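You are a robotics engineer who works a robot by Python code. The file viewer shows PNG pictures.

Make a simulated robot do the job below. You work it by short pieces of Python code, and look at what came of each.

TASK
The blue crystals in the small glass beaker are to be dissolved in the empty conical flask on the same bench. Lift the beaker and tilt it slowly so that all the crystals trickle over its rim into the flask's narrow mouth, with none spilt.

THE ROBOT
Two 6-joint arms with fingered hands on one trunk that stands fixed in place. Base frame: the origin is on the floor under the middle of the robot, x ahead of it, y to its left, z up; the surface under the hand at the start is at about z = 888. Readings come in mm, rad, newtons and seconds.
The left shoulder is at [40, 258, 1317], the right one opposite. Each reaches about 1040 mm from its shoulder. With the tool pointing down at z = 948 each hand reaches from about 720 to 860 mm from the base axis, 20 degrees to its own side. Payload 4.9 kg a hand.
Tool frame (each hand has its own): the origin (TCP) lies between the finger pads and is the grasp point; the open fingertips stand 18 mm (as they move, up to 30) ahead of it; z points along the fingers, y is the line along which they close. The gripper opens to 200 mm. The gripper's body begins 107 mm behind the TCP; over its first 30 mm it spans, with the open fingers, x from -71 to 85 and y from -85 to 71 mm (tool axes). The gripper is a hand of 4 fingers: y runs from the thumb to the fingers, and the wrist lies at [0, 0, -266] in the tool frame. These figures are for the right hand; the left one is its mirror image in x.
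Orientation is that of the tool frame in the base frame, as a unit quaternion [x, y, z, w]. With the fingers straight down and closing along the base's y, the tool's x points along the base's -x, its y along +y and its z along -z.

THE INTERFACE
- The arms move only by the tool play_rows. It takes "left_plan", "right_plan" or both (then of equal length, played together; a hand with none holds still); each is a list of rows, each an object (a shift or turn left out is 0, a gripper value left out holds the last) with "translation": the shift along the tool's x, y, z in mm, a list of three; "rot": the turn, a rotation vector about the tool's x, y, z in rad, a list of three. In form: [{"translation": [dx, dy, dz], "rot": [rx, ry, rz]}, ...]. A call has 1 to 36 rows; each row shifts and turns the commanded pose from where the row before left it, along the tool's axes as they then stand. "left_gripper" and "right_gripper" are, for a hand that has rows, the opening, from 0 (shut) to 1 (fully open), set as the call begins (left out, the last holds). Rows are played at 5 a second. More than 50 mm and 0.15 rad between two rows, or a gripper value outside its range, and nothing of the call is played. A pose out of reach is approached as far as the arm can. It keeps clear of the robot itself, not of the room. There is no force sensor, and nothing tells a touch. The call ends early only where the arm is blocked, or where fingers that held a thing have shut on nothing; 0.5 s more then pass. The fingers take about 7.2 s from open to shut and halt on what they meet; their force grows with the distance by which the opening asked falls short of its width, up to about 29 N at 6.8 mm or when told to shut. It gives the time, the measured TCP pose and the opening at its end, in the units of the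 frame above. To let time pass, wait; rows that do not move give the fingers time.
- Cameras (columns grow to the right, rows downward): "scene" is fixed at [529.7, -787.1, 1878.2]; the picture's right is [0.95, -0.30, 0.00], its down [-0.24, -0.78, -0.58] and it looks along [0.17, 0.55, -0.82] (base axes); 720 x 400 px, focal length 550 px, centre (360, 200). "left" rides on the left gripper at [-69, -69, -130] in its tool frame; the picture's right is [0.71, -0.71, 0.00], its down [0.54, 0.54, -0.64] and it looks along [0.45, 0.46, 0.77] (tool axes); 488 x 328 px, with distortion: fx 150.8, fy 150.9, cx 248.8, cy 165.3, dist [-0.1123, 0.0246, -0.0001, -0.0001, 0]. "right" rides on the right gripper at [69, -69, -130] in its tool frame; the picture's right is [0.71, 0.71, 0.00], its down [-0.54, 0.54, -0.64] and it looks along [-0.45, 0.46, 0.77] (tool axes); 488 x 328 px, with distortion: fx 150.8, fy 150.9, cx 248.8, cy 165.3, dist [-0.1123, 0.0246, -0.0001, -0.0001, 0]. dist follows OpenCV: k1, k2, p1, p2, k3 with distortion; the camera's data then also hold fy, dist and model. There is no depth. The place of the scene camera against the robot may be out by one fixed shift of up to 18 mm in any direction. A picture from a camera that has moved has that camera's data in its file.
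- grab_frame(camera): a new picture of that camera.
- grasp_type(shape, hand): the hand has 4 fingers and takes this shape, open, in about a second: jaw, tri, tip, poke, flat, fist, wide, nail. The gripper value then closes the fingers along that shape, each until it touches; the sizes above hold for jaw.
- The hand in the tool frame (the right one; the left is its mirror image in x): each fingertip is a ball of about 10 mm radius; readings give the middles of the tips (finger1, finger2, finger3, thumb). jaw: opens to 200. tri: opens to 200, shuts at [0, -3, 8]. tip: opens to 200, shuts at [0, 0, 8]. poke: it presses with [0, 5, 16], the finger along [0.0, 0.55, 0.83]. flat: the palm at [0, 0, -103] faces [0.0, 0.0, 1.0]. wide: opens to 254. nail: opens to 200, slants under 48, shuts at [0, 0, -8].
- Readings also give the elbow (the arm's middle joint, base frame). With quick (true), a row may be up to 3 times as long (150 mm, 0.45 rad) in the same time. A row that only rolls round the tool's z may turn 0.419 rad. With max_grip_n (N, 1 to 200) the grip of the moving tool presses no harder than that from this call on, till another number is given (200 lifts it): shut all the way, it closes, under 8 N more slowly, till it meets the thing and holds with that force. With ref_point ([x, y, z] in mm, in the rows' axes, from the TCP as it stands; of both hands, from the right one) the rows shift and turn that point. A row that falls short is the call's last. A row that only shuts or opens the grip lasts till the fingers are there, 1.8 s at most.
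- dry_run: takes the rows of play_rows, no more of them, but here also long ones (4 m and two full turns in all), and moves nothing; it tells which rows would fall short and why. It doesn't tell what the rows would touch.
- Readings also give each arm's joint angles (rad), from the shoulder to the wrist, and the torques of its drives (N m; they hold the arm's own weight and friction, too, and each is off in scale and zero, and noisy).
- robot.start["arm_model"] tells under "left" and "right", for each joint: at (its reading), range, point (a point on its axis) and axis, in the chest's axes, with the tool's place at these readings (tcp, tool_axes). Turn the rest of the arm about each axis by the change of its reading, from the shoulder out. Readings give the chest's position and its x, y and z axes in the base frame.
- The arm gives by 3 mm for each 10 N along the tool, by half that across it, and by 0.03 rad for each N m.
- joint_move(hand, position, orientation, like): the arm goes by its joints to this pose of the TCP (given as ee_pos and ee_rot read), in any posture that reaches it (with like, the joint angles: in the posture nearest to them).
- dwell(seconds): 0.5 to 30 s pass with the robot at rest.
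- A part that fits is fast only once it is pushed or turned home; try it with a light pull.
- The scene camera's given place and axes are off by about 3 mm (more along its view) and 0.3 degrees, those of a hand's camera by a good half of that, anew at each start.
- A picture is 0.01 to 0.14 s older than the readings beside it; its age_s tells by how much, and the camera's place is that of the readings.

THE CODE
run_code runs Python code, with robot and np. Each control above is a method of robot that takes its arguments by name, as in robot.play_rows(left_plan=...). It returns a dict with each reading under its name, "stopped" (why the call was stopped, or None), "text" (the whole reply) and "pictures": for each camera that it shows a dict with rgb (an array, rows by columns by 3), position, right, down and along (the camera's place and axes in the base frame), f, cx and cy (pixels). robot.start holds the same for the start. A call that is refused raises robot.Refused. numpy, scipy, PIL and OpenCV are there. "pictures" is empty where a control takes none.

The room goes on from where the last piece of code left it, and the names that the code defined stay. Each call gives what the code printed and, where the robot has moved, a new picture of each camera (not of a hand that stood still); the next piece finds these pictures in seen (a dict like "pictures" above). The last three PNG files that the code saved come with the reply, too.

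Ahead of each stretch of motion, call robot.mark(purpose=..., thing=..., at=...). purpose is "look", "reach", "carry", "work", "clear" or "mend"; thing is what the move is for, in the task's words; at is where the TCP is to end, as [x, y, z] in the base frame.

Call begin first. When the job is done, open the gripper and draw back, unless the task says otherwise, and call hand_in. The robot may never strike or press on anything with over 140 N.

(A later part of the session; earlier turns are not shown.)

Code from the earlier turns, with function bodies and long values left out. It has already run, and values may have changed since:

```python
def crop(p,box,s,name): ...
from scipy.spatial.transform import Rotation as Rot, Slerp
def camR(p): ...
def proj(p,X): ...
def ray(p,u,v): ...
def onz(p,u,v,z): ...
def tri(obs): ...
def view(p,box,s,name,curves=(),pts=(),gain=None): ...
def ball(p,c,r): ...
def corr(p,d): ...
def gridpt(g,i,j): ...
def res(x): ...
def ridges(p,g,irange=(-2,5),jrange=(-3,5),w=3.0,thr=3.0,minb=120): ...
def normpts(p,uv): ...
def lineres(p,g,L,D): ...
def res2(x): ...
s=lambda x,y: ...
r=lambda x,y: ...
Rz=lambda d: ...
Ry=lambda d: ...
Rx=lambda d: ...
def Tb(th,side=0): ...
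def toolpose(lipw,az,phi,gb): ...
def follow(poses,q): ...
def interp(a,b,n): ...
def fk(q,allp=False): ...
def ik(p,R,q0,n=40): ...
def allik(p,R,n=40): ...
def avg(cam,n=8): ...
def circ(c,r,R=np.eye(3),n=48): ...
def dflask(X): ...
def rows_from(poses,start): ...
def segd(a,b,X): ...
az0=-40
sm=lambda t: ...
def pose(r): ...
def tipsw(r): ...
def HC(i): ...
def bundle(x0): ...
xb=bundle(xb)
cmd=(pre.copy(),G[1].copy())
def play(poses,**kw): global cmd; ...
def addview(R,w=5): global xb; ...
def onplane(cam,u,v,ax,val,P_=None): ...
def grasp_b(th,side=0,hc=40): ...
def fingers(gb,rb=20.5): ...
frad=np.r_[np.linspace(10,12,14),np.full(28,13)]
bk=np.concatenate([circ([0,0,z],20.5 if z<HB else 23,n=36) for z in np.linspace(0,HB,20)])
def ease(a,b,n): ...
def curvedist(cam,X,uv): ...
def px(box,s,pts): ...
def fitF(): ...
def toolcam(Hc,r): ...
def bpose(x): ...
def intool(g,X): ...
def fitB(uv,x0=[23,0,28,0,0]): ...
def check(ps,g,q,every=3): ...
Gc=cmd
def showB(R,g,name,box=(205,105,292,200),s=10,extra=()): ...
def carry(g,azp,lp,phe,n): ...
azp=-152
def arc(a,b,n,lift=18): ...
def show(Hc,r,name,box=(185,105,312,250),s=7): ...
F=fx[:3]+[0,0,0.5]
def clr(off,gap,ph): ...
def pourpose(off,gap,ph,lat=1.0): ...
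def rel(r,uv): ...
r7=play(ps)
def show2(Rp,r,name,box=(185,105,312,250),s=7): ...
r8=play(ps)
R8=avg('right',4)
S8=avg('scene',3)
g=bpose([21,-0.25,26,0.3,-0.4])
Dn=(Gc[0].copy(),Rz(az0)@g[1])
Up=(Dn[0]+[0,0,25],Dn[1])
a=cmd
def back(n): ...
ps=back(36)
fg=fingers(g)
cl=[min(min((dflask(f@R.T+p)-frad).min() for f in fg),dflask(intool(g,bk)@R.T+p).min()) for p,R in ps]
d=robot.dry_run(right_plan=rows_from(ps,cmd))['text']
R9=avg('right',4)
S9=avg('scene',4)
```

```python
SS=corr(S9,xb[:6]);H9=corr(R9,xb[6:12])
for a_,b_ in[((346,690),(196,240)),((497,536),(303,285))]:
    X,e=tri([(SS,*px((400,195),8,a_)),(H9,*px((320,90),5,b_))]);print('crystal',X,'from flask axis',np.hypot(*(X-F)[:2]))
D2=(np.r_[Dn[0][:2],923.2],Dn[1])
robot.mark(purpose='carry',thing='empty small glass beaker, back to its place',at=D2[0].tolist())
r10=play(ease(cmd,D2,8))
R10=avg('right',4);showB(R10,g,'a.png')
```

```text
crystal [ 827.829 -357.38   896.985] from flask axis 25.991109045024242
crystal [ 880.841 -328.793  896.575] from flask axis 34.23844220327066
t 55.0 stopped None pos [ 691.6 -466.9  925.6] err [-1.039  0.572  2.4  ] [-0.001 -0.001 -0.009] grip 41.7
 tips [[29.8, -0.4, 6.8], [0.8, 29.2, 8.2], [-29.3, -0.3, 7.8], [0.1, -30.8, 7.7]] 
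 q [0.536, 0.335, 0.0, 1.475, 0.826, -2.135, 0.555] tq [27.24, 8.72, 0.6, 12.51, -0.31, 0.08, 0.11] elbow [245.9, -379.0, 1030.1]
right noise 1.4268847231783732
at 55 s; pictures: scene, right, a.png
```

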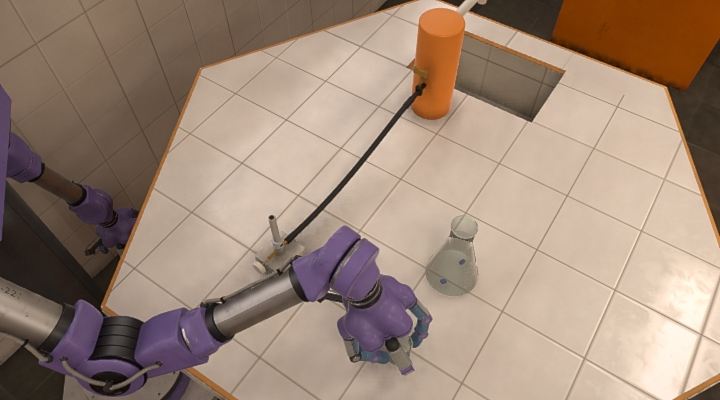

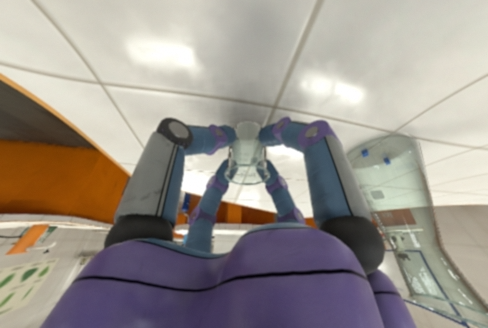

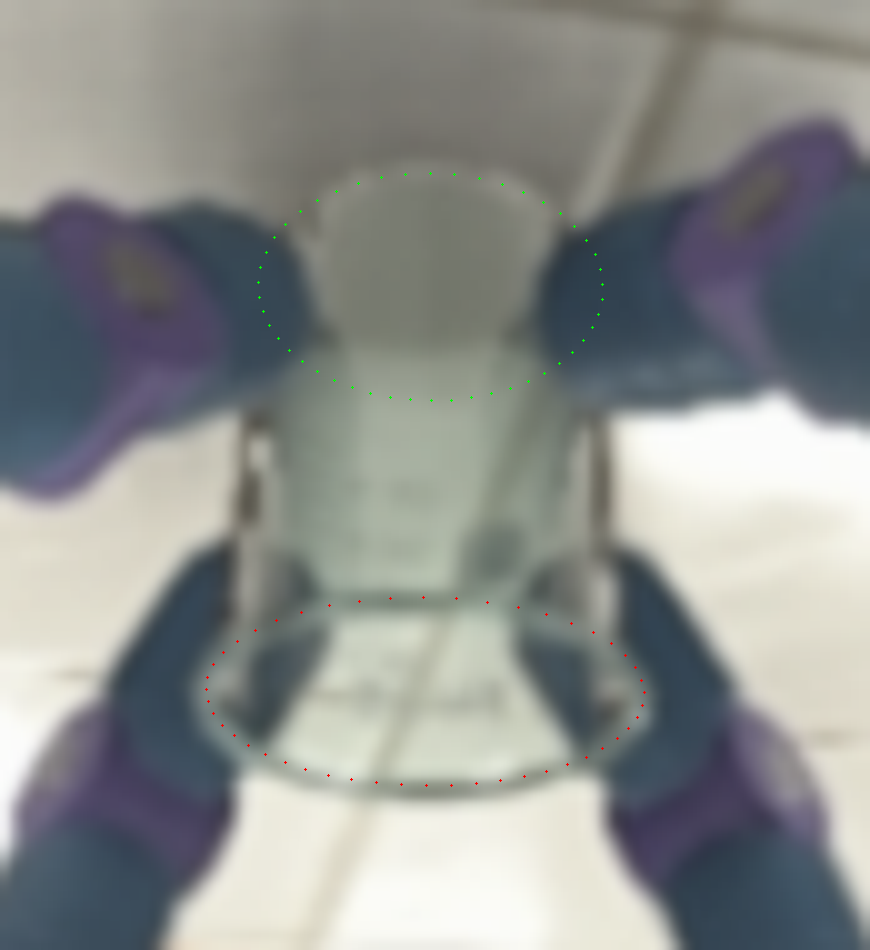

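```python
r11=play(ease(cmd,(cmd[0]-[0,0,2],cmd[1]),2))
end=cmd[0]+np.array([-75,20,135.])
ps=[(cmd[0]+(end-cmd[0])*np.array([sm((t-.2)/.8),sm((t-.2)/.8),sm(t)]),cmd[1]) for t in np.linspace(0,1,15)[1:]]
d=robot.dry_run(right_plan=rows_from(ps,cmd))['text'];print(d)
check(ps,g,r11['right_joint angles'],4)
robot.mark(purpose='clear',thing='small glass beaker',at=end.tolist())
r12=play([cmd],right_gripper=0.4)
if d.startswith('every row') and r12['right_grip_width']>70:
    r13=play(ps,right_gripper=0.7)
    S13=avg('scene',4);R13=avg('right',4)
    view(corr(S13,xb[:6]),(370,200,500,380),6,'a.png');view(R13,(200,70,400,220),5,'b.png')
```

```text
t 55.6 stopped None pos [ 691.3 -467.1  925.3] err [-1.339  0.372  4.1  ] [-0.001 -0.001 -0.009] grip 41.5
 tips [[30.4, -0.2, 8.7], [0.8, 29.2, 8.2], [-29.3, -0.3, 7.8], [0.1, -30.8, 7.7]] 
 q [0.534, 0.337, 0.0, 1.475, 0.826, -2.129, 0.552] tq [26.41, 9.1, 0.41, 11.88, -0.15, 0.0, 0.06] elbow [244.6, -381.6, 1028.1]
right hand would fall short: row 13 (row 13: joint 5 at its end (1 is at the shoulder); short by 9.0 mm and 0.0 rad; no clear posture reaches the last pose from here; it does with the tool turned by [0.244, 0.035, 0.07] rad about the base axes)
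right fingertips at the last pose, as now bent (base frame): [[619.0, -419.0, 1044.0], [648.0, -445.0, 1059.0], [621.0, -476.0, 1059.0], [591.0, -452.0, 1045.0]]
3 [ 690. -467.  948.] [ 0.55  0.35  0.    1.51  0.88 -2.21  0.59] 0.0 burner 231 elbow [ 253. -385. 1035.] fing 103.5 bk 128.9
7 [ 659. -459. 1003.] [ 0.55  0.39  0.    1.67  1.12 -2.49  0.8 ] 0.0 burner 254 elbow [ 249. -399. 1039.] fing 127.9 bk 160.9
11 [ 624. -449. 1049.] [ 0.54  0.43  0.    1.81  1.5  -2.86  1.17] 0.8 burner 279 elbow [ 244. -414. 1043.] fing 158.4 bk 197.1
12 [ 619. -448. 1054.] [ 0.55  0.44  0.    1.83  1.61 -2.86  1.27] 31.0 burner 283 elbow [ 245. -416. 1045.] fing 163.3 bk 202.0
13 [ 618. -447. 1056.] [ 0.98  0.38  0.    1.41  2.86 -2.86  3.  ] 465.7 burner 296 elbow [ 347. -397. 1150.] fing 165.1 bk 203.7
max step 17.560724284409392 0.0
t 56.8 stopped None pos [ 692.  -467.2  923.3] err [-0.639  0.272  2.1  ] [-0.001 -0.001 -0.009] grip 81.3
 tips [[50.3, 0.2, 8.0], [-0.2, 50.1, 7.9], [-50.4, 0.0, 7.9], [0.1, -50.6, 8.5]] 
 q [0.532, 0.337, 0.0, 1.473, 0.822, -2.126, 0.55] tq [27.05, 8.38, 0.48, 12.15, -0.2, 0.06, 0.04] elbow [247.7, -380.2, 1032.1]
at 57 s; pictures: scene, right
```

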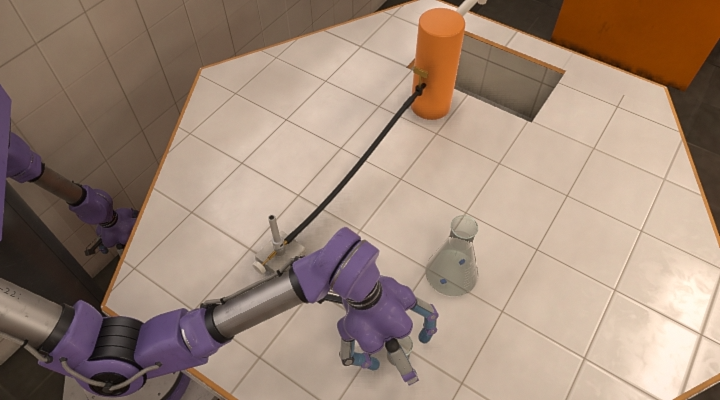

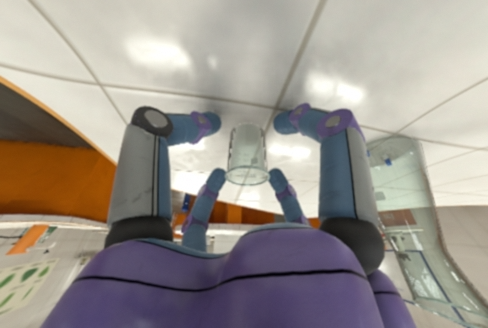

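```python
end=cmd[0]+np.array([-70,10,140.])
ps=[(cmd[0]+(end-cmd[0])*np.array([sm((t-.3)/.7),sm((t-.3)/.7),sm(t)]),Rot.from_rotvec(np.array([0.06,-0.2,0])*sm((t-.25)/.75)).as_matrix()@cmd[1]) for t in np.linspace(0,1,15)[1:]]
d=robot.dry_run(right_plan=rows_from(ps,cmd))['text'];print(d)
check(ps,g,r12['right_joint angles'],2)
assert d.startswith('every row')
robot.mark(purpose='clear',thing='small glass beaker',at=end.tolist())
r13=play(ps,right_gripper=0.75)
S13=avg('scene',4);R13=avg('right',4)
view(corr(S13,xb[:6]),(370,200,500,380),6,'a.png');view(R13,(200,40,400,190),5,'b.png')
```

```text
every row is in reach
right fingertips at the last pose, as now bent (base frame): [[626.0, -409.0, 1047.0], [671.0, -453.0, 1079.0], [626.0, -507.0, 1067.0], [582.0, -463.0, 1035.0]]
1 [ 693. -467.  929.] [ 0.54  0.34  0.    1.48  0.84 -2.14  0.55] 0.0 burner 224 elbow [ 249. -383. 1032.] fing 98.0 bk 126.6
3 [ 693. -467.  949.] [ 0.56  0.35  0.    1.5   0.88 -2.2   0.58] 0.0 burner 231 elbow [ 255. -385. 1037.] fing 102.6 bk 127.5
5 [ 686. -467.  976.] [ 0.56  0.37  0.    1.57  0.96 -2.27  0.65] 0.0 burner 245 elbow [ 253. -394. 1039.] fing 114.4 bk 136.5
7 [ 669. -464. 1006.] [ 0.52  0.43  0.    1.69  1.09 -2.34  0.74] 0.0 burner 267 elbow [ 238. -414. 1039.] fing 128.1 bk 154.2
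9 [ 648. -461. 1033.] [ 0.47  0.51  0.    1.82  1.21 -2.37  0.85] 0.0 burner 293 elbow [ 218. -441. 1042.] fing 150.8 bk 174.8
11 [ 630. -459. 1053.] [ 0.43  0.6   0.    1.92  1.31 -2.36  0.92] 0.0 burner 315 elbow [ 199. -468. 1050.] fing 171.1 bk 192.2
13 [ 623. -457. 1061.] [ 0.41  0.64  0.    1.95  1.34 -2.34  0.95] 0.0 burner 325 elbow [ 190. -480. 1055.] fing 179.0 bk 199.6
max step 17.802652625688285 0.029671619405520523
t 60.0 stopped None pos [ 620.2 -457.4 1065.8] err [-2.439  0.072  4.6  ] [ 0.003 -0.    -0.007] grip 145.7
 tips [[84.9, 0.2, 8.1], [0.0, 83.7, 7.5], [-84.5, 0.1, 8.5], [-0.5, -84.6, 7.6]] 
 q [0.417, 0.634, 0.0, 1.957, 1.358, -2.365, 0.977] tq [21.14, 12.92, 0.76, 8.56, -0.15, 0.14, 0.05] elbow [191.4, -478.4, 1054.0]
scene noise 1.078954107519767
right noise 4.103349545659653
at 60 s; pictures: scene, right, a.png, b.png
```

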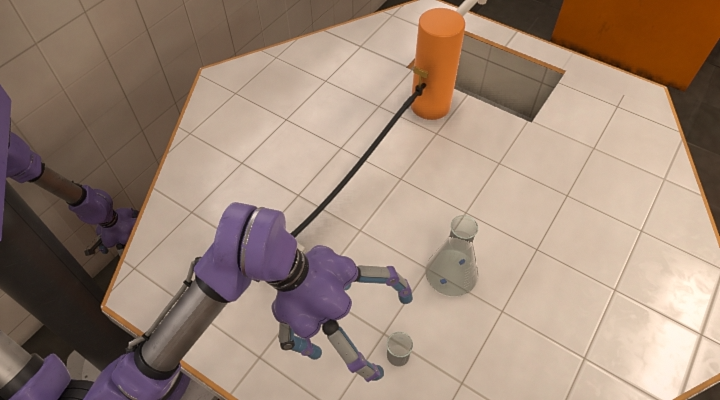

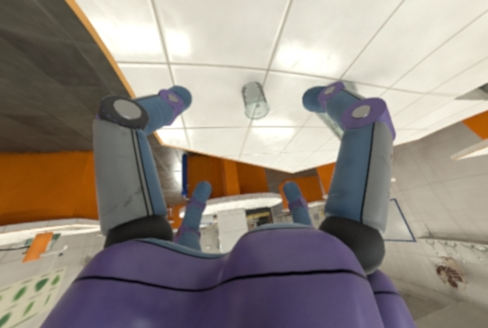

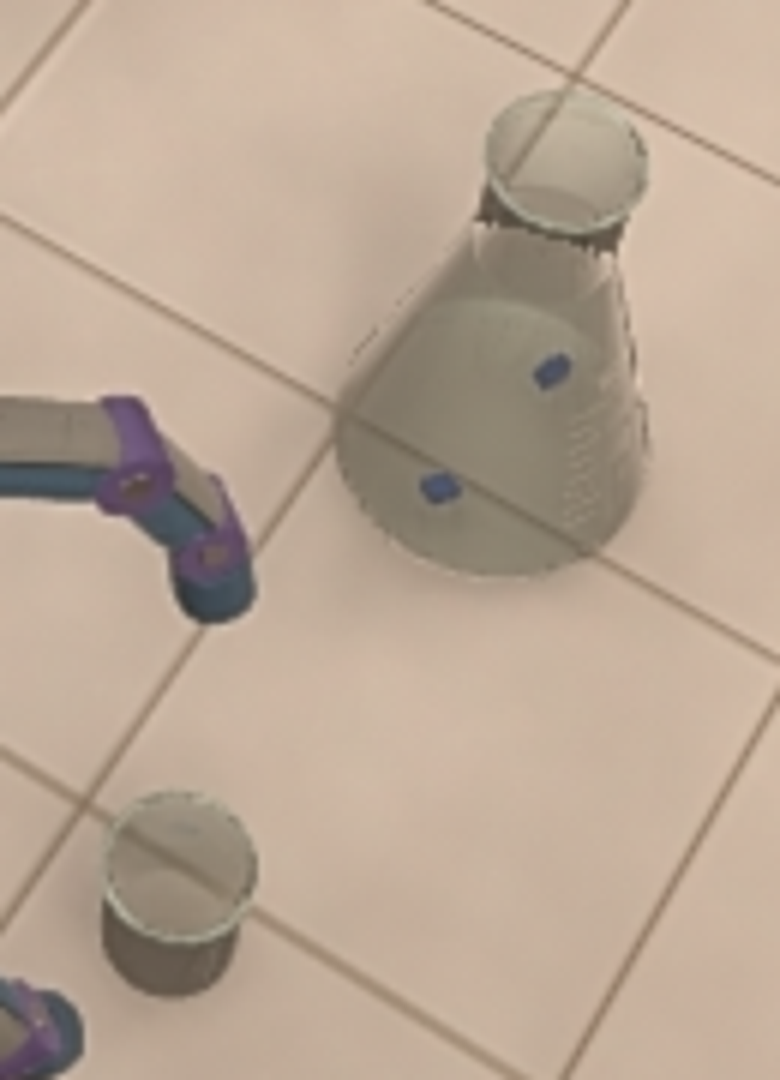

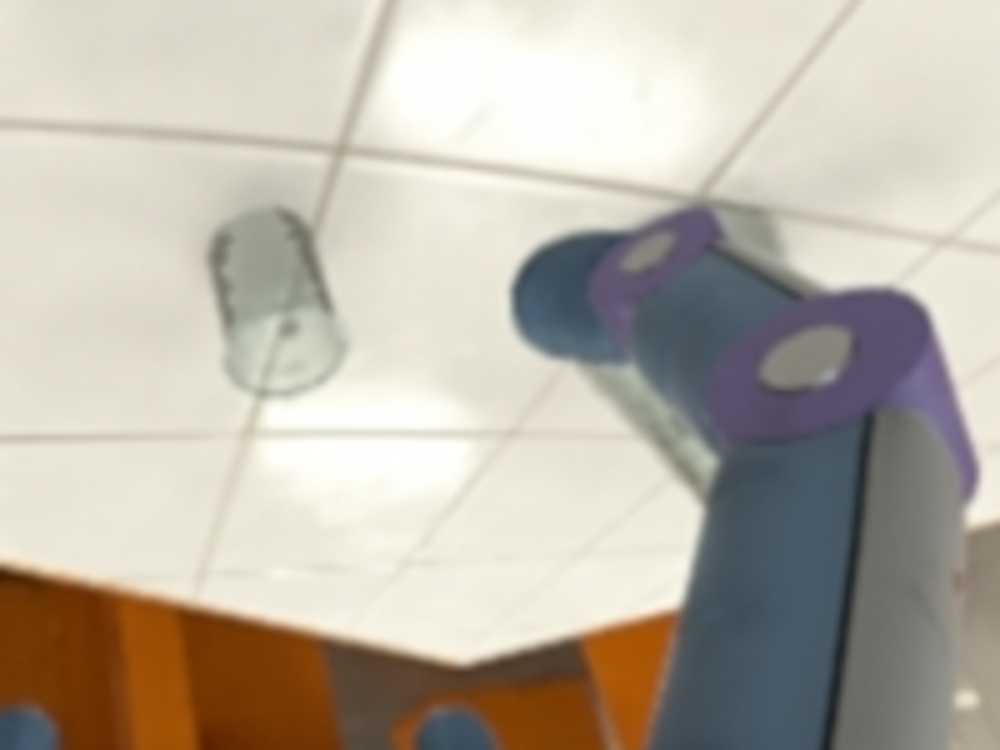

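Request:
hand_in()

```text
Handed in.
```

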